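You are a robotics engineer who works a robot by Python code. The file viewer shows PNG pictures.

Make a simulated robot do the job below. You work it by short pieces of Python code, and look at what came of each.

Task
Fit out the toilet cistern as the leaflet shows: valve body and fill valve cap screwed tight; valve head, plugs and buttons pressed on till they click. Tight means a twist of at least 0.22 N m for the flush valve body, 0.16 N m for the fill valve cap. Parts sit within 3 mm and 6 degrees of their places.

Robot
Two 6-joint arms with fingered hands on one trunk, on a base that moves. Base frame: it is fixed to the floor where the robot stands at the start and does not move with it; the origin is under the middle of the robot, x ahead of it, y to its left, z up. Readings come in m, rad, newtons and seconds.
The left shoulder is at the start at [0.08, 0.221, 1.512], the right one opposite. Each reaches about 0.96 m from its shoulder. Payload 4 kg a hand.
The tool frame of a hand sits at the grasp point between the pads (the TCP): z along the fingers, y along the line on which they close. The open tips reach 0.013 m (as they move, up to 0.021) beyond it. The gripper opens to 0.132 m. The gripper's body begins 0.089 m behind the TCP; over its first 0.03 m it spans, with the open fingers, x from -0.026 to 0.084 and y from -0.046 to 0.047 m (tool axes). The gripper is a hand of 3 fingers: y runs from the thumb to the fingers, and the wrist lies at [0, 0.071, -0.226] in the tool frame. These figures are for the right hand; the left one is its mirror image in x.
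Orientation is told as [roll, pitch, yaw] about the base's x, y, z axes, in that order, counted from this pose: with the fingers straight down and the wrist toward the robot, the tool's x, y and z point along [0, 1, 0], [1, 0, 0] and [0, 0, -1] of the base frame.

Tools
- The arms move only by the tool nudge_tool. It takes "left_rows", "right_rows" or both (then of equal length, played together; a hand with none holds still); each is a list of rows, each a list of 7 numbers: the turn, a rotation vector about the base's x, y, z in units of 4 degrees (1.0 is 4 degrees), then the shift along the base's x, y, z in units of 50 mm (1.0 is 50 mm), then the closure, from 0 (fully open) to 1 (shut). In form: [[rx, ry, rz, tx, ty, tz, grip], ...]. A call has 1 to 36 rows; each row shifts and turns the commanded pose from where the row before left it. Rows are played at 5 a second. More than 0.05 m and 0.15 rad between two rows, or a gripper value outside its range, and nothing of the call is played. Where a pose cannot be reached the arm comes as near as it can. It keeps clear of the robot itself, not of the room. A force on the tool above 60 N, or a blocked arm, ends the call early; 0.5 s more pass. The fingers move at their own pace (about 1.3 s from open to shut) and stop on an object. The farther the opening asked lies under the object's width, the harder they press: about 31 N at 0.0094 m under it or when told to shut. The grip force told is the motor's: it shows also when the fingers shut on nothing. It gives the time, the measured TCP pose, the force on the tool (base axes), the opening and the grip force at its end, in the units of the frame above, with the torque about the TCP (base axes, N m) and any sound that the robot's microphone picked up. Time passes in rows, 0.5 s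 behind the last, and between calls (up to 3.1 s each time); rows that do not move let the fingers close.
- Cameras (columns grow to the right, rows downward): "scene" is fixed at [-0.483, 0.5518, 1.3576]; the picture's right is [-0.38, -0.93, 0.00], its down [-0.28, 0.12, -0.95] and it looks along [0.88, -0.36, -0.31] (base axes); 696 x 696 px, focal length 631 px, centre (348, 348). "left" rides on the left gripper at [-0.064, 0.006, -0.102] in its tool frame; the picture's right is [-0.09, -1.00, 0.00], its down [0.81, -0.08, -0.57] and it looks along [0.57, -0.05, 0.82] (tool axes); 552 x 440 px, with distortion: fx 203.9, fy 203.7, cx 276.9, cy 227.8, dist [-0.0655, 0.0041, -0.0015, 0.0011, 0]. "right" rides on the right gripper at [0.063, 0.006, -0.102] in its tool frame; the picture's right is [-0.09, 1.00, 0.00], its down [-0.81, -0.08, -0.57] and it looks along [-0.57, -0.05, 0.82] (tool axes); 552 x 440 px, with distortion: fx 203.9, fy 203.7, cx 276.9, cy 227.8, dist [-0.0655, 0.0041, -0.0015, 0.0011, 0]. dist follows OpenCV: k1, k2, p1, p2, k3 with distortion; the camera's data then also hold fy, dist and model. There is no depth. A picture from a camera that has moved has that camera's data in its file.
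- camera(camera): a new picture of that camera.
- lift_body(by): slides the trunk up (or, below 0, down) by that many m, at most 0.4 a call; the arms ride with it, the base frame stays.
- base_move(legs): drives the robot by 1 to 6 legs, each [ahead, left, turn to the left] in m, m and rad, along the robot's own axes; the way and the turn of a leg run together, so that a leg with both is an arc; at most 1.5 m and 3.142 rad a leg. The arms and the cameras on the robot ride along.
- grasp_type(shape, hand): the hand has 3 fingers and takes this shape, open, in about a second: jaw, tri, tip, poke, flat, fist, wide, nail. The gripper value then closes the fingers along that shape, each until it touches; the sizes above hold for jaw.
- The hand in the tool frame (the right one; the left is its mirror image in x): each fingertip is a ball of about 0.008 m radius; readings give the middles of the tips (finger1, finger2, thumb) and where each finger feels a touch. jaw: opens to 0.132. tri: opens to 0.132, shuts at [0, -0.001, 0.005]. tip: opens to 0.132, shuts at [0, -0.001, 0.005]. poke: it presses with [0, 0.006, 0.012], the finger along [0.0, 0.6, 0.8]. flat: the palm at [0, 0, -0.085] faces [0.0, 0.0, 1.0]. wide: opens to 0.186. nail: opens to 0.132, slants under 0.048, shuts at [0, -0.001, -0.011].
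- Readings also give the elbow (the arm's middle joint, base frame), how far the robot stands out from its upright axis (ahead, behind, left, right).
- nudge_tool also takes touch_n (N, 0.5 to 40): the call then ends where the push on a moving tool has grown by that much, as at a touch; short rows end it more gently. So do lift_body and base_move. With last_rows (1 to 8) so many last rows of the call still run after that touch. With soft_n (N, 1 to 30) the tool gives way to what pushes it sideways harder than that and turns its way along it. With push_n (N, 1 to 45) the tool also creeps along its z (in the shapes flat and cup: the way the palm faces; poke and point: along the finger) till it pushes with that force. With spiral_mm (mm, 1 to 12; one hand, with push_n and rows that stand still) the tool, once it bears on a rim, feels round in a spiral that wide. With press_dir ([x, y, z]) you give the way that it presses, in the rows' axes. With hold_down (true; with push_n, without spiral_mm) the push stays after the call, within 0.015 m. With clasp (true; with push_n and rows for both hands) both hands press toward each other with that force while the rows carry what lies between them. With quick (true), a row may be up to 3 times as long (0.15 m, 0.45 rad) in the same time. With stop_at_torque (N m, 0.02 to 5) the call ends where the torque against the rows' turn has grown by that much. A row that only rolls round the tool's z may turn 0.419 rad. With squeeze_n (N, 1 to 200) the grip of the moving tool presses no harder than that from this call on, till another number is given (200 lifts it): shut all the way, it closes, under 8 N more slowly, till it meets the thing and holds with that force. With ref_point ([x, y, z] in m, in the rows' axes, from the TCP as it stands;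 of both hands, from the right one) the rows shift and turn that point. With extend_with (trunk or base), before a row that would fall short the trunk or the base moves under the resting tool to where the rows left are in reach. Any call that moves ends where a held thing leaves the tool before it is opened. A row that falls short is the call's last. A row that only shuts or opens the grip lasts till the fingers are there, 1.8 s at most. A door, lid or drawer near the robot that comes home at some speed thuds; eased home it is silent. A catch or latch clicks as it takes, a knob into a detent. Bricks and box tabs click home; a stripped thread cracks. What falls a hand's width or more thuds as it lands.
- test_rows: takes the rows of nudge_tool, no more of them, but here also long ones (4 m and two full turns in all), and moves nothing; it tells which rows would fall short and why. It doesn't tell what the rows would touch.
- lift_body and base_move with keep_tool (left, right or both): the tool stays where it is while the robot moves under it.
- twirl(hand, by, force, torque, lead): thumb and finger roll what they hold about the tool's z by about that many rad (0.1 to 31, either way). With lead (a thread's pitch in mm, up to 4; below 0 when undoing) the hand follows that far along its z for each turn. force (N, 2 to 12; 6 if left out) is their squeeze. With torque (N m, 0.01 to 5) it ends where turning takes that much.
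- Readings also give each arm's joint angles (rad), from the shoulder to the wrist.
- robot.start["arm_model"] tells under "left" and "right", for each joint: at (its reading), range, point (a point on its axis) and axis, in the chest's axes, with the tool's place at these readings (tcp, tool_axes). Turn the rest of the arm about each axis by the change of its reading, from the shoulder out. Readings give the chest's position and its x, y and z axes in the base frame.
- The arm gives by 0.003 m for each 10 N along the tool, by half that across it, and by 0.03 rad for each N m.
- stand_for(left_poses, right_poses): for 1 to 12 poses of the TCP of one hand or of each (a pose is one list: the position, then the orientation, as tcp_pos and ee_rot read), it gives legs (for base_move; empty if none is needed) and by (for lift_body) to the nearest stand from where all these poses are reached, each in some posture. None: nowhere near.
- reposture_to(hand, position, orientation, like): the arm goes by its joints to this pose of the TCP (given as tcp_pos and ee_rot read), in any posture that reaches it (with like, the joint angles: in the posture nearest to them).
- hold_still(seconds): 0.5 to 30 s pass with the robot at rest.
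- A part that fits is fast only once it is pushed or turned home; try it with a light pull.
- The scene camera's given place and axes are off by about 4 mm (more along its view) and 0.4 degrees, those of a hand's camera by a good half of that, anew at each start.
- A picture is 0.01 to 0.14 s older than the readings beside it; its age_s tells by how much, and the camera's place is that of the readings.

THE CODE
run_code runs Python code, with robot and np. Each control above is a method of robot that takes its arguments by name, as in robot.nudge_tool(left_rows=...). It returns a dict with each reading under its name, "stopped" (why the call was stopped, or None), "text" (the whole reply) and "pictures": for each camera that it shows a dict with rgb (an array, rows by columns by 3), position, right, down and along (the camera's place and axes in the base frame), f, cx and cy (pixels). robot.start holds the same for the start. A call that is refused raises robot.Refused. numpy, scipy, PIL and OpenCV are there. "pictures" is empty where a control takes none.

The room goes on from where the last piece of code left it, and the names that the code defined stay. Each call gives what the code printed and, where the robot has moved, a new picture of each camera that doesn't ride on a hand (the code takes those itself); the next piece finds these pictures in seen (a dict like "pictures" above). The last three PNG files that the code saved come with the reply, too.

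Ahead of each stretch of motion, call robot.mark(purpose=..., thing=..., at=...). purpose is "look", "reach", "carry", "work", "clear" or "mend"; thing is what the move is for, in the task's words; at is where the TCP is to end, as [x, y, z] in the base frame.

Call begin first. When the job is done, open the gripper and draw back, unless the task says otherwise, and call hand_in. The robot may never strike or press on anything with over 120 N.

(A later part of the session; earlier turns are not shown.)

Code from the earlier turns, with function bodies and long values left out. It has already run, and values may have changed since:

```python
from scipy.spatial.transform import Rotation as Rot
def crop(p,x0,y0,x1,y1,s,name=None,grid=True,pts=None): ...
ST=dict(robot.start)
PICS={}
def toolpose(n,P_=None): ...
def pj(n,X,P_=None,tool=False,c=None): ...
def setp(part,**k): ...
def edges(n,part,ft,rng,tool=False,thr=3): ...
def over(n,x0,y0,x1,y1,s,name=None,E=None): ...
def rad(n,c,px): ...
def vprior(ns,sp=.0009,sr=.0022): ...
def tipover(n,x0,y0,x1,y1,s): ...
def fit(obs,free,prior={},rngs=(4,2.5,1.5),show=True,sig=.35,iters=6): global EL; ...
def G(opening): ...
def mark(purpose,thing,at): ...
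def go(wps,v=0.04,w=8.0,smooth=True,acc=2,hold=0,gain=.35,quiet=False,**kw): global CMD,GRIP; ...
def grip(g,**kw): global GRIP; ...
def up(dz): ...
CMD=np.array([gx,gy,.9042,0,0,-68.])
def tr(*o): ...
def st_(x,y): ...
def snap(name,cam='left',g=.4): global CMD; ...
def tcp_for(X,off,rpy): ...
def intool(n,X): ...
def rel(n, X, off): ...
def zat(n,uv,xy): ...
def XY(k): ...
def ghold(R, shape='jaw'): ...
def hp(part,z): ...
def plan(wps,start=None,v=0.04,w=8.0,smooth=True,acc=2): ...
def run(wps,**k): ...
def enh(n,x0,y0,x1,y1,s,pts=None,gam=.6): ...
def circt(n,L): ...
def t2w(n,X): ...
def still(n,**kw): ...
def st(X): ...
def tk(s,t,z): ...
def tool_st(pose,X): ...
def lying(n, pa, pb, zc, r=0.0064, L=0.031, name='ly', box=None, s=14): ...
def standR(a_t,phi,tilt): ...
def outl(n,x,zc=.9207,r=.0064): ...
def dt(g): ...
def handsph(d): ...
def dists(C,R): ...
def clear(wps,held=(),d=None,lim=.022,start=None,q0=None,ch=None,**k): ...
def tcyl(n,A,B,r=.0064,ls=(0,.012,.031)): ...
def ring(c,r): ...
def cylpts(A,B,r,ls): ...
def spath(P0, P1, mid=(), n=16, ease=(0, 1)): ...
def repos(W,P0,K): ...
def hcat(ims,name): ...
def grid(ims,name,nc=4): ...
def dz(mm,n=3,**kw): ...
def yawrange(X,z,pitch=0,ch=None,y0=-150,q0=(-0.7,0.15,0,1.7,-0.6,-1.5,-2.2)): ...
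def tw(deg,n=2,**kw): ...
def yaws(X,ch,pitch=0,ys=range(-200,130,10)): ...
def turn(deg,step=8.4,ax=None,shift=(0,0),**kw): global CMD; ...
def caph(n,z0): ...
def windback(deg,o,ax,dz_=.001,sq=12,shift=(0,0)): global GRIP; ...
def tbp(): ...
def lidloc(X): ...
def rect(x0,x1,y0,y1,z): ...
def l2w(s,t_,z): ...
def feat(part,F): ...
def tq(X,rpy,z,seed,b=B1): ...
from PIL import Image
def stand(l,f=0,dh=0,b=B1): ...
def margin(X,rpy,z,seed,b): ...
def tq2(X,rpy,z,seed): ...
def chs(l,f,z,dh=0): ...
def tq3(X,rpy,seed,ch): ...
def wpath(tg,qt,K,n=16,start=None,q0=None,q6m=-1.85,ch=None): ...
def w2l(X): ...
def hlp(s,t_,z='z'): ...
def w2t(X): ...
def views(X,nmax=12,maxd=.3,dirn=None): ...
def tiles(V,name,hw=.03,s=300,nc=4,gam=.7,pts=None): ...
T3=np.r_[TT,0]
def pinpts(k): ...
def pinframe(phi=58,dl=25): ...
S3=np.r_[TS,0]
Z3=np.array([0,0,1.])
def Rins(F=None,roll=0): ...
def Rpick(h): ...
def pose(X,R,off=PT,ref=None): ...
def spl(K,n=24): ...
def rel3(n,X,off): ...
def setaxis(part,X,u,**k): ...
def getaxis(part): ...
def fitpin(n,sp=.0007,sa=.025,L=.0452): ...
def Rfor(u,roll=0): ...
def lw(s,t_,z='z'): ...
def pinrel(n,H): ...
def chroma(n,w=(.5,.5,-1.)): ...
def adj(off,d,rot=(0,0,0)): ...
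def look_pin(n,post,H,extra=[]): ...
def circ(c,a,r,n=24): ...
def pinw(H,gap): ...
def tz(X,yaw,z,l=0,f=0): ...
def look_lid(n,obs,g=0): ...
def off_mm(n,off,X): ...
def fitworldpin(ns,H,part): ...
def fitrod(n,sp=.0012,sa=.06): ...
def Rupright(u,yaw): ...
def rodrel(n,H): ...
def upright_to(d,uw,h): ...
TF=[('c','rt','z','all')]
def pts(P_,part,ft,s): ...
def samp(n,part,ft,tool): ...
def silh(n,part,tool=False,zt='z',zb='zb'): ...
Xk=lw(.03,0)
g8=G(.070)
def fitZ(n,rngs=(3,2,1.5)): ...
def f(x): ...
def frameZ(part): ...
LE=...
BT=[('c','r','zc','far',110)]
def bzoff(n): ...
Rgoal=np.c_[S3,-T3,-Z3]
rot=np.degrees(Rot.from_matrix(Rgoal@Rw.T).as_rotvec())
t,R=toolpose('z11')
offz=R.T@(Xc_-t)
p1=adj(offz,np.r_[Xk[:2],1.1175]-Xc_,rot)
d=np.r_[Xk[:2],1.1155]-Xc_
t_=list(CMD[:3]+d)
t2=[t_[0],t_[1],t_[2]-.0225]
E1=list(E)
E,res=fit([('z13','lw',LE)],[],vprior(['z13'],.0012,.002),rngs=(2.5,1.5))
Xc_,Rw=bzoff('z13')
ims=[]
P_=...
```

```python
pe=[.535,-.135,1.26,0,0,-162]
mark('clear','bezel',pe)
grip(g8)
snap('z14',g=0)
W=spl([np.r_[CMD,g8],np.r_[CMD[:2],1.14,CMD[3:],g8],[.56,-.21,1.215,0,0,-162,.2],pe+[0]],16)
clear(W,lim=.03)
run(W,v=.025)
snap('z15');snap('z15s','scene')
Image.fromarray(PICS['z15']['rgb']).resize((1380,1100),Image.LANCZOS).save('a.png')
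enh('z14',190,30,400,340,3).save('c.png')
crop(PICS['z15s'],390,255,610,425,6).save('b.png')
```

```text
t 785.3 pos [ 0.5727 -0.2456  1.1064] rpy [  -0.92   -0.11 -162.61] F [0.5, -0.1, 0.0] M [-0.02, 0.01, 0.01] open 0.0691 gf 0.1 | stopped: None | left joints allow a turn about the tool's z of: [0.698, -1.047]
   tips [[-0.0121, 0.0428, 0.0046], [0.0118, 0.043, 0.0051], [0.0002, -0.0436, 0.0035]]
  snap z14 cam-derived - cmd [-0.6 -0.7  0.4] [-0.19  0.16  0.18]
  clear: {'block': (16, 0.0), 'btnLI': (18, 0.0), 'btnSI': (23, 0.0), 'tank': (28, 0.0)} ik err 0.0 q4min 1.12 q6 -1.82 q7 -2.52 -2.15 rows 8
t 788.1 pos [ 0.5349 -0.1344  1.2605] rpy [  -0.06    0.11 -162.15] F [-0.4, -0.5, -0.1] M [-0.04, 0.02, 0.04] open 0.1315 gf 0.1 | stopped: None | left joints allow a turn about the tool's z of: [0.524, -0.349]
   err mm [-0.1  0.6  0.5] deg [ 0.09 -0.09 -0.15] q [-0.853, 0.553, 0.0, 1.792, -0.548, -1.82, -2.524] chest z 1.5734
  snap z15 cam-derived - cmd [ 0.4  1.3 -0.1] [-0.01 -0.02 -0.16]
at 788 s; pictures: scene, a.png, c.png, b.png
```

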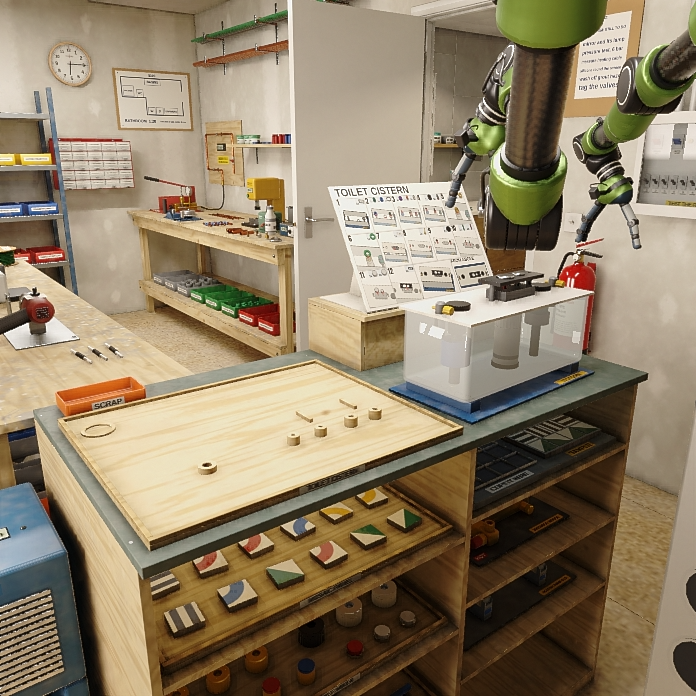

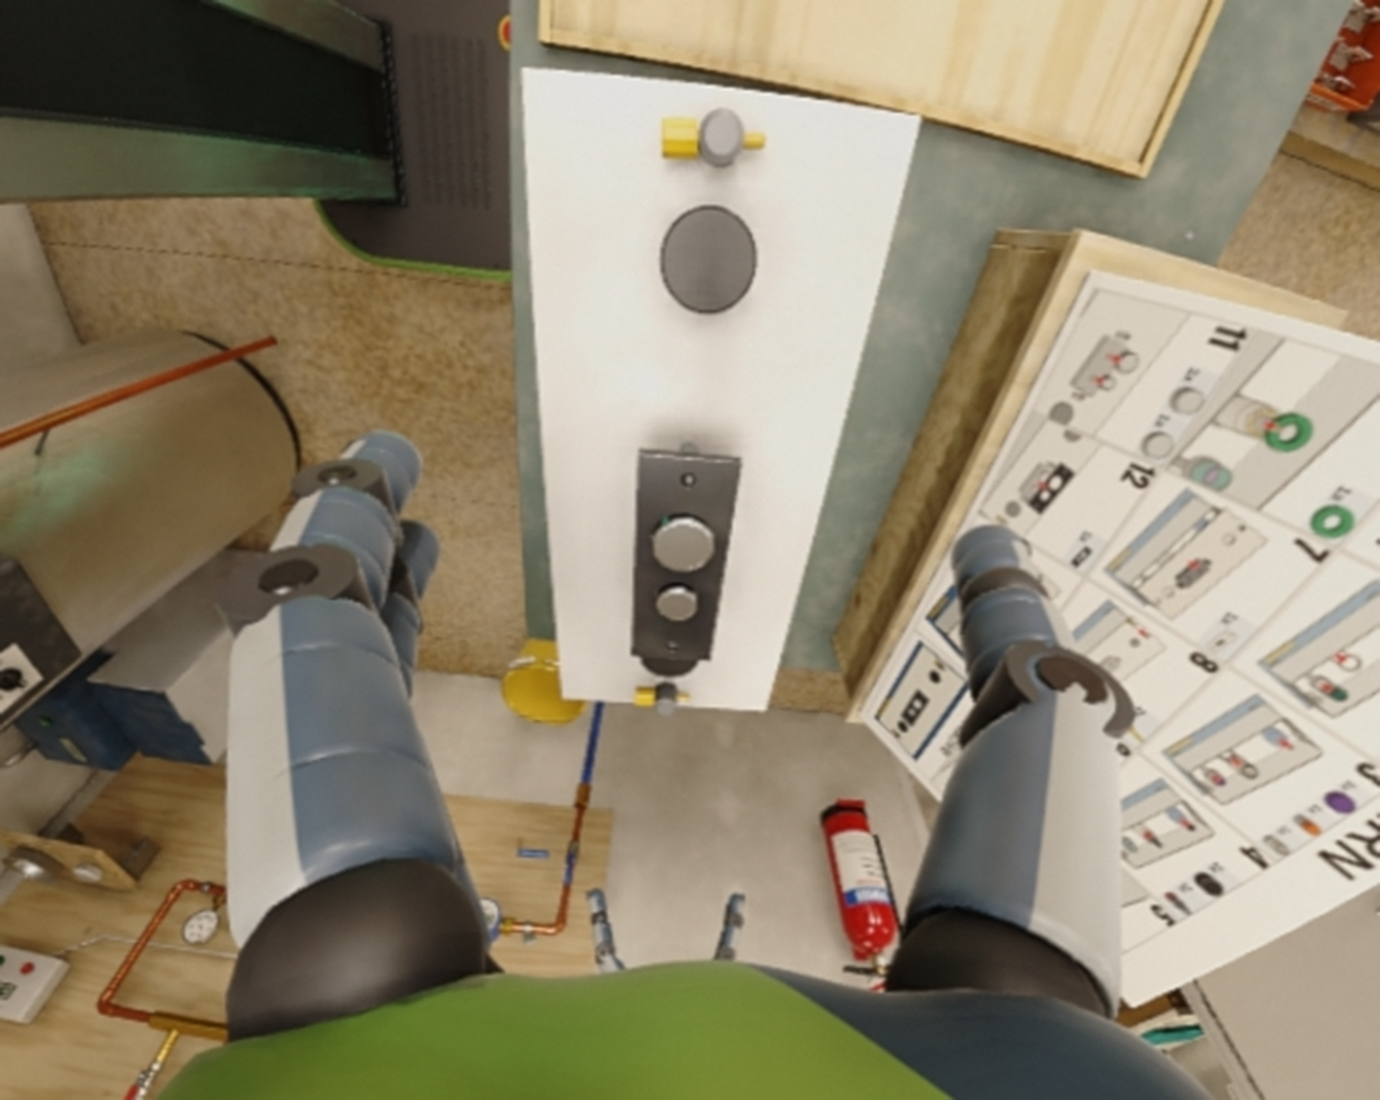

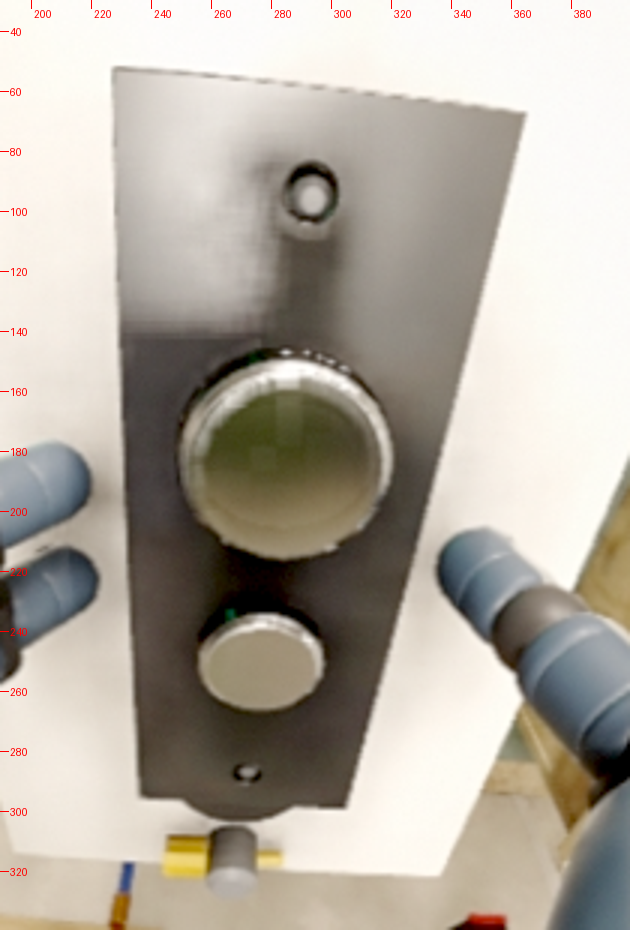

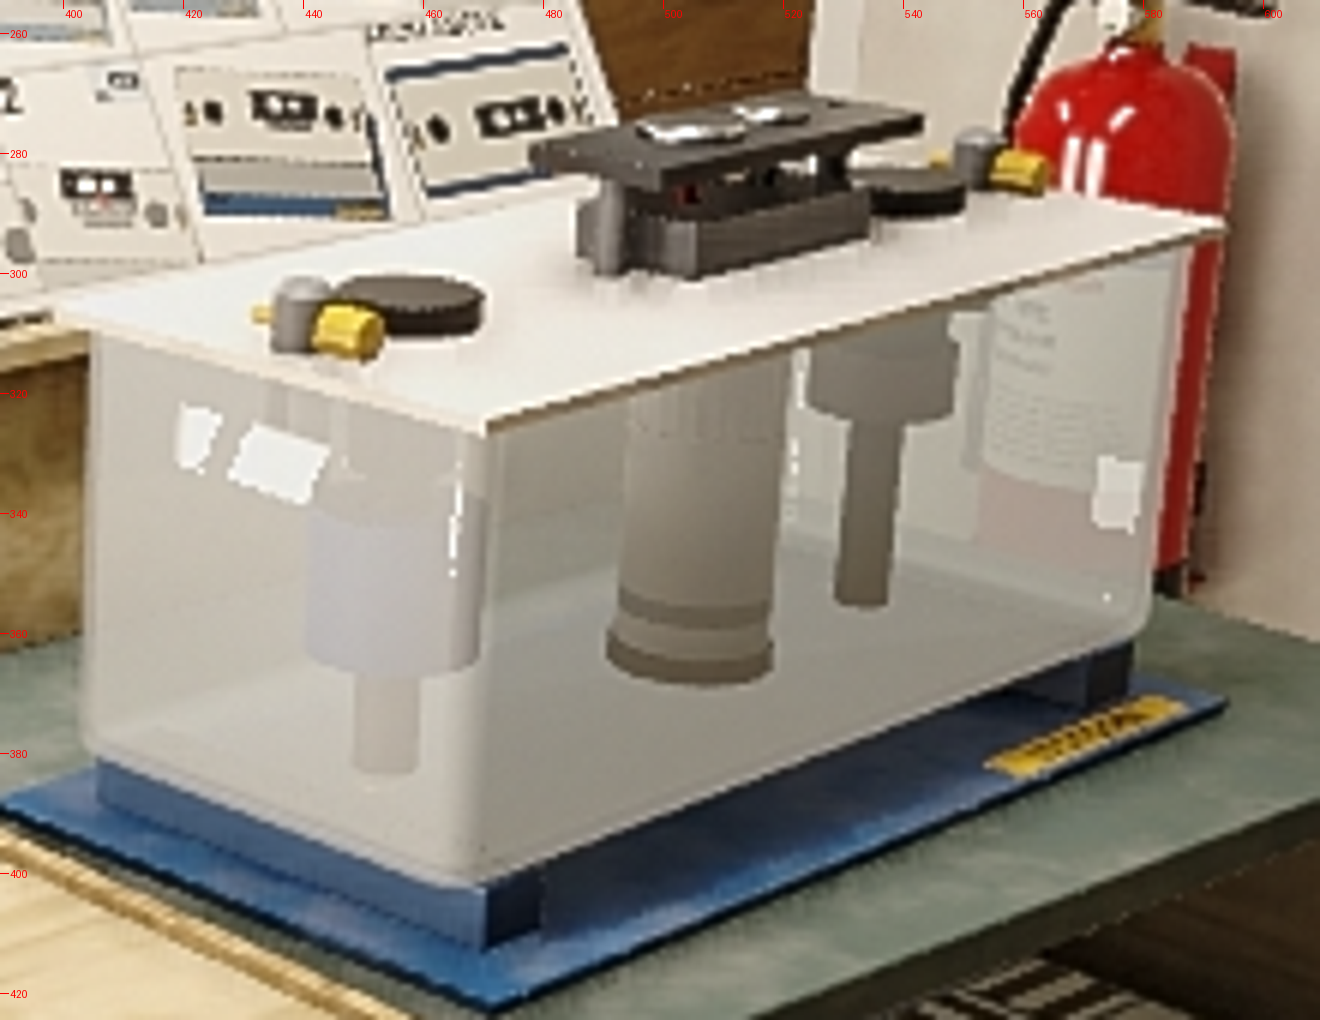

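```python
E,res=fit([('z14','lw',LE)],[],vprior(['z14'],.0012,.002),rngs=(2.5,1.5))
E,res=fit([('z15','lw',rect('-hl','hl','-hw','hw','z'))],[],vprior(['z15'],.0012,.002),rngs=(2.5,1.5))
setp('b3',x=Xk[0],y=Xk[1],z=1.1074,zp=1.1074,a=np.arctan2(S3[1],S3[0]),tx=0,ty=0,hl=.0748,hw=.0279,sL=-.022,sS=.0218,rL=.0186,rS=.0136,h=.007)
E,res=fit([(n,'b3',silh(n,'b3',False,'z','z-h')[:4]) for n in ['z14','z15','z15s']],['b3.'+k for k in 'x y z a tx ty'.split()],{},rngs=(2,1.5,1.2))
c,Rb=frameZ('b3');print('bezel off (right, ahead) mm',((c-Xk)@np.array([S3,T3]).T*1e3).round(1),'bottom z',round(c[2]-.007,4),'turn/tilt deg',np.degrees(Rot.from_matrix(Rb@np.c_[S3,T3,Z3].T).as_rotvec()).round(2))
a=Image.fromarray(PICS['lb']['rgb']).crop((350,50,470,240)).resize((600,950),Image.LANCZOS).rotate(-75,expand=True,resample=Image.BICUBIC).resize((800,600))
b=Image.fromarray(PICS['z15']['rgb']).crop((195,15,385,300)).resize((570,855),Image.LANCZOS).rotate(90,expand=True)
hcat([a,b],'a.png')
Image.fromarray(robot.camera(camera='right')['pictures']['right']['rgb']).resize((828,660)).save('b.png')
hcat([Image.fromarray(PICS['s0']['rgb']),Image.fromarray(PICS['z15s']['rgb'])],'c.png')
```

```text
rms 0.22 n 134
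  v.z14 0=-0.0000(0.2) 1=0.0003(0.6) 2=-0.0010(0.1) 3=-0.0001(1.5) 4=0.0003(1.5) 5=0.0021(1.3)
rms 0.21 n 94
  v.z15 0=0.0002(0.4) 1=-0.0008(0.4) 2=-0.0009(0.4) 3=-0.0001(1.6) 4=-0.0002(1.8) 5=0.0023(1.2)
rms 0.29 n 277
  b3 x=0.5724(0.1) y=-0.2452(0.1) z=1.1074(0.1) a=-1.2604(1.6) tx=-0.0040(2.7) ty=0.0024(6.3)
bezel off (right, ahead) mm [-0.4 -0.3] bottom z 1.1004 turn/tilt deg [-0.23  0.14 -0.14]
at 788 s; pictures: a.png, b.png, c.png
```

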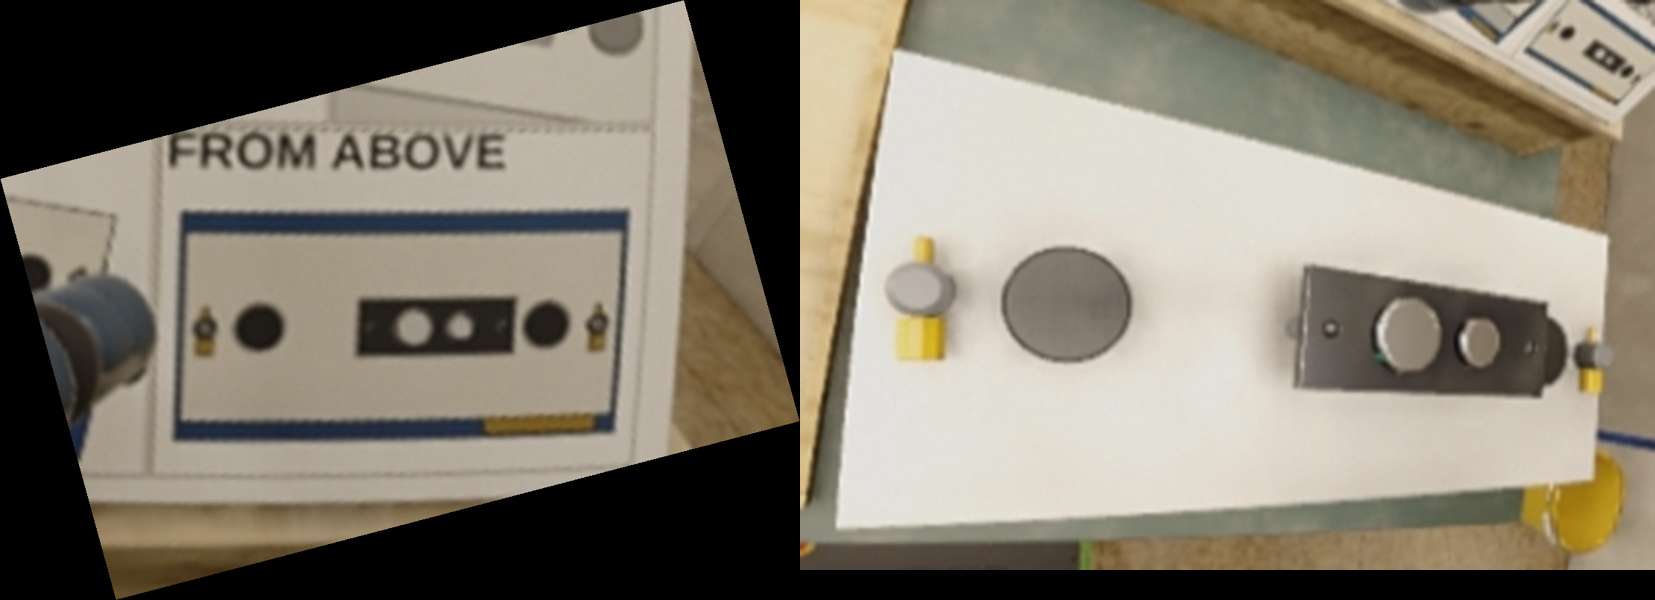

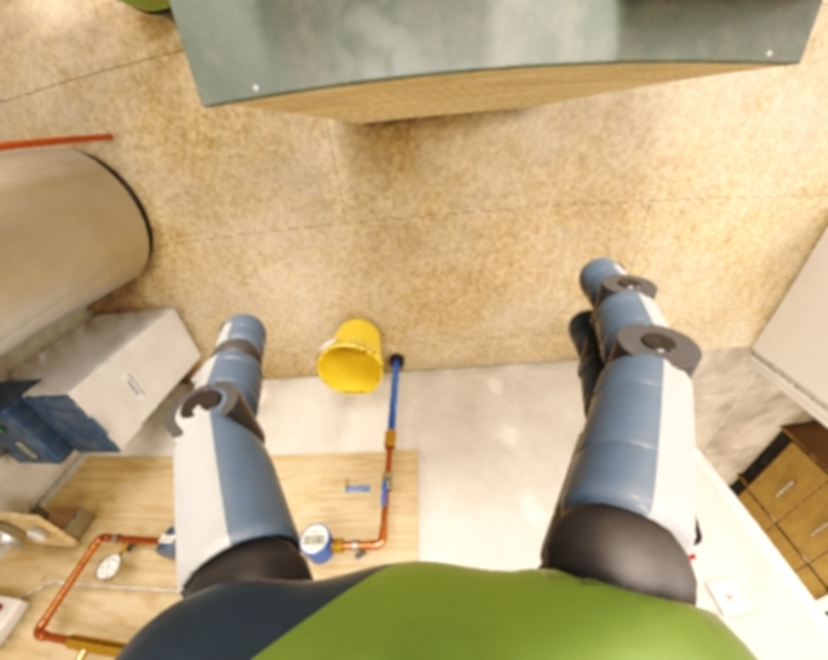

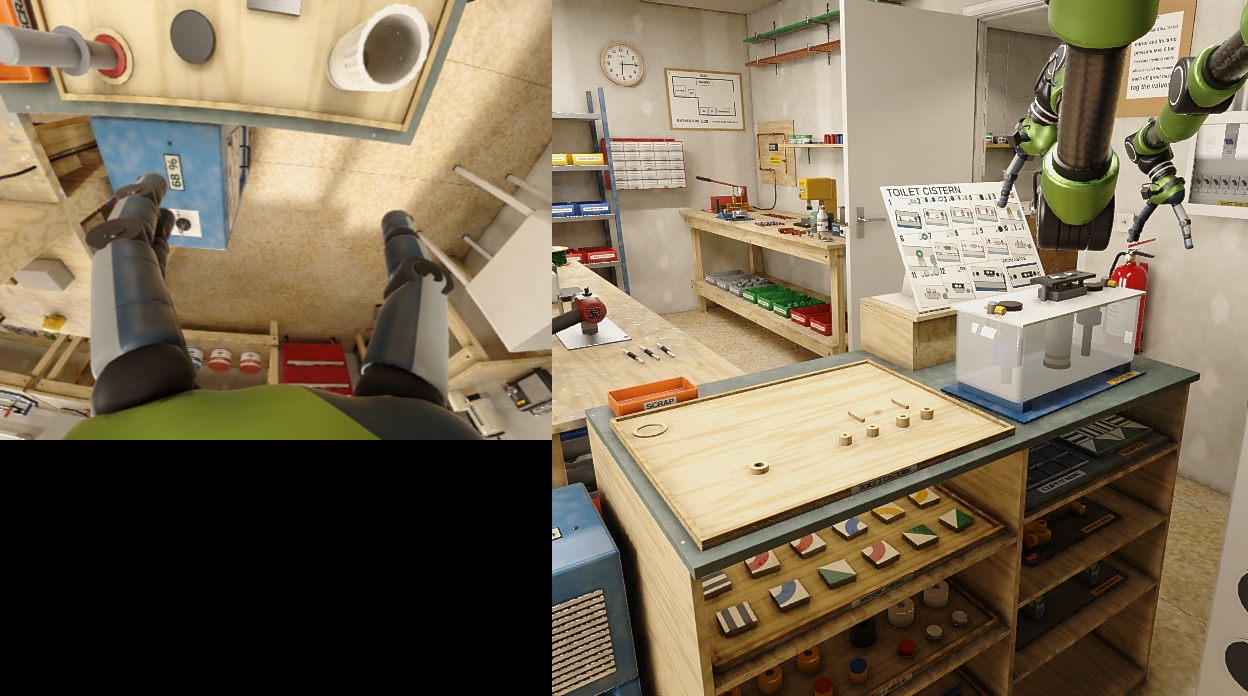

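Request:
hand_in()

```text
Handed in.
```

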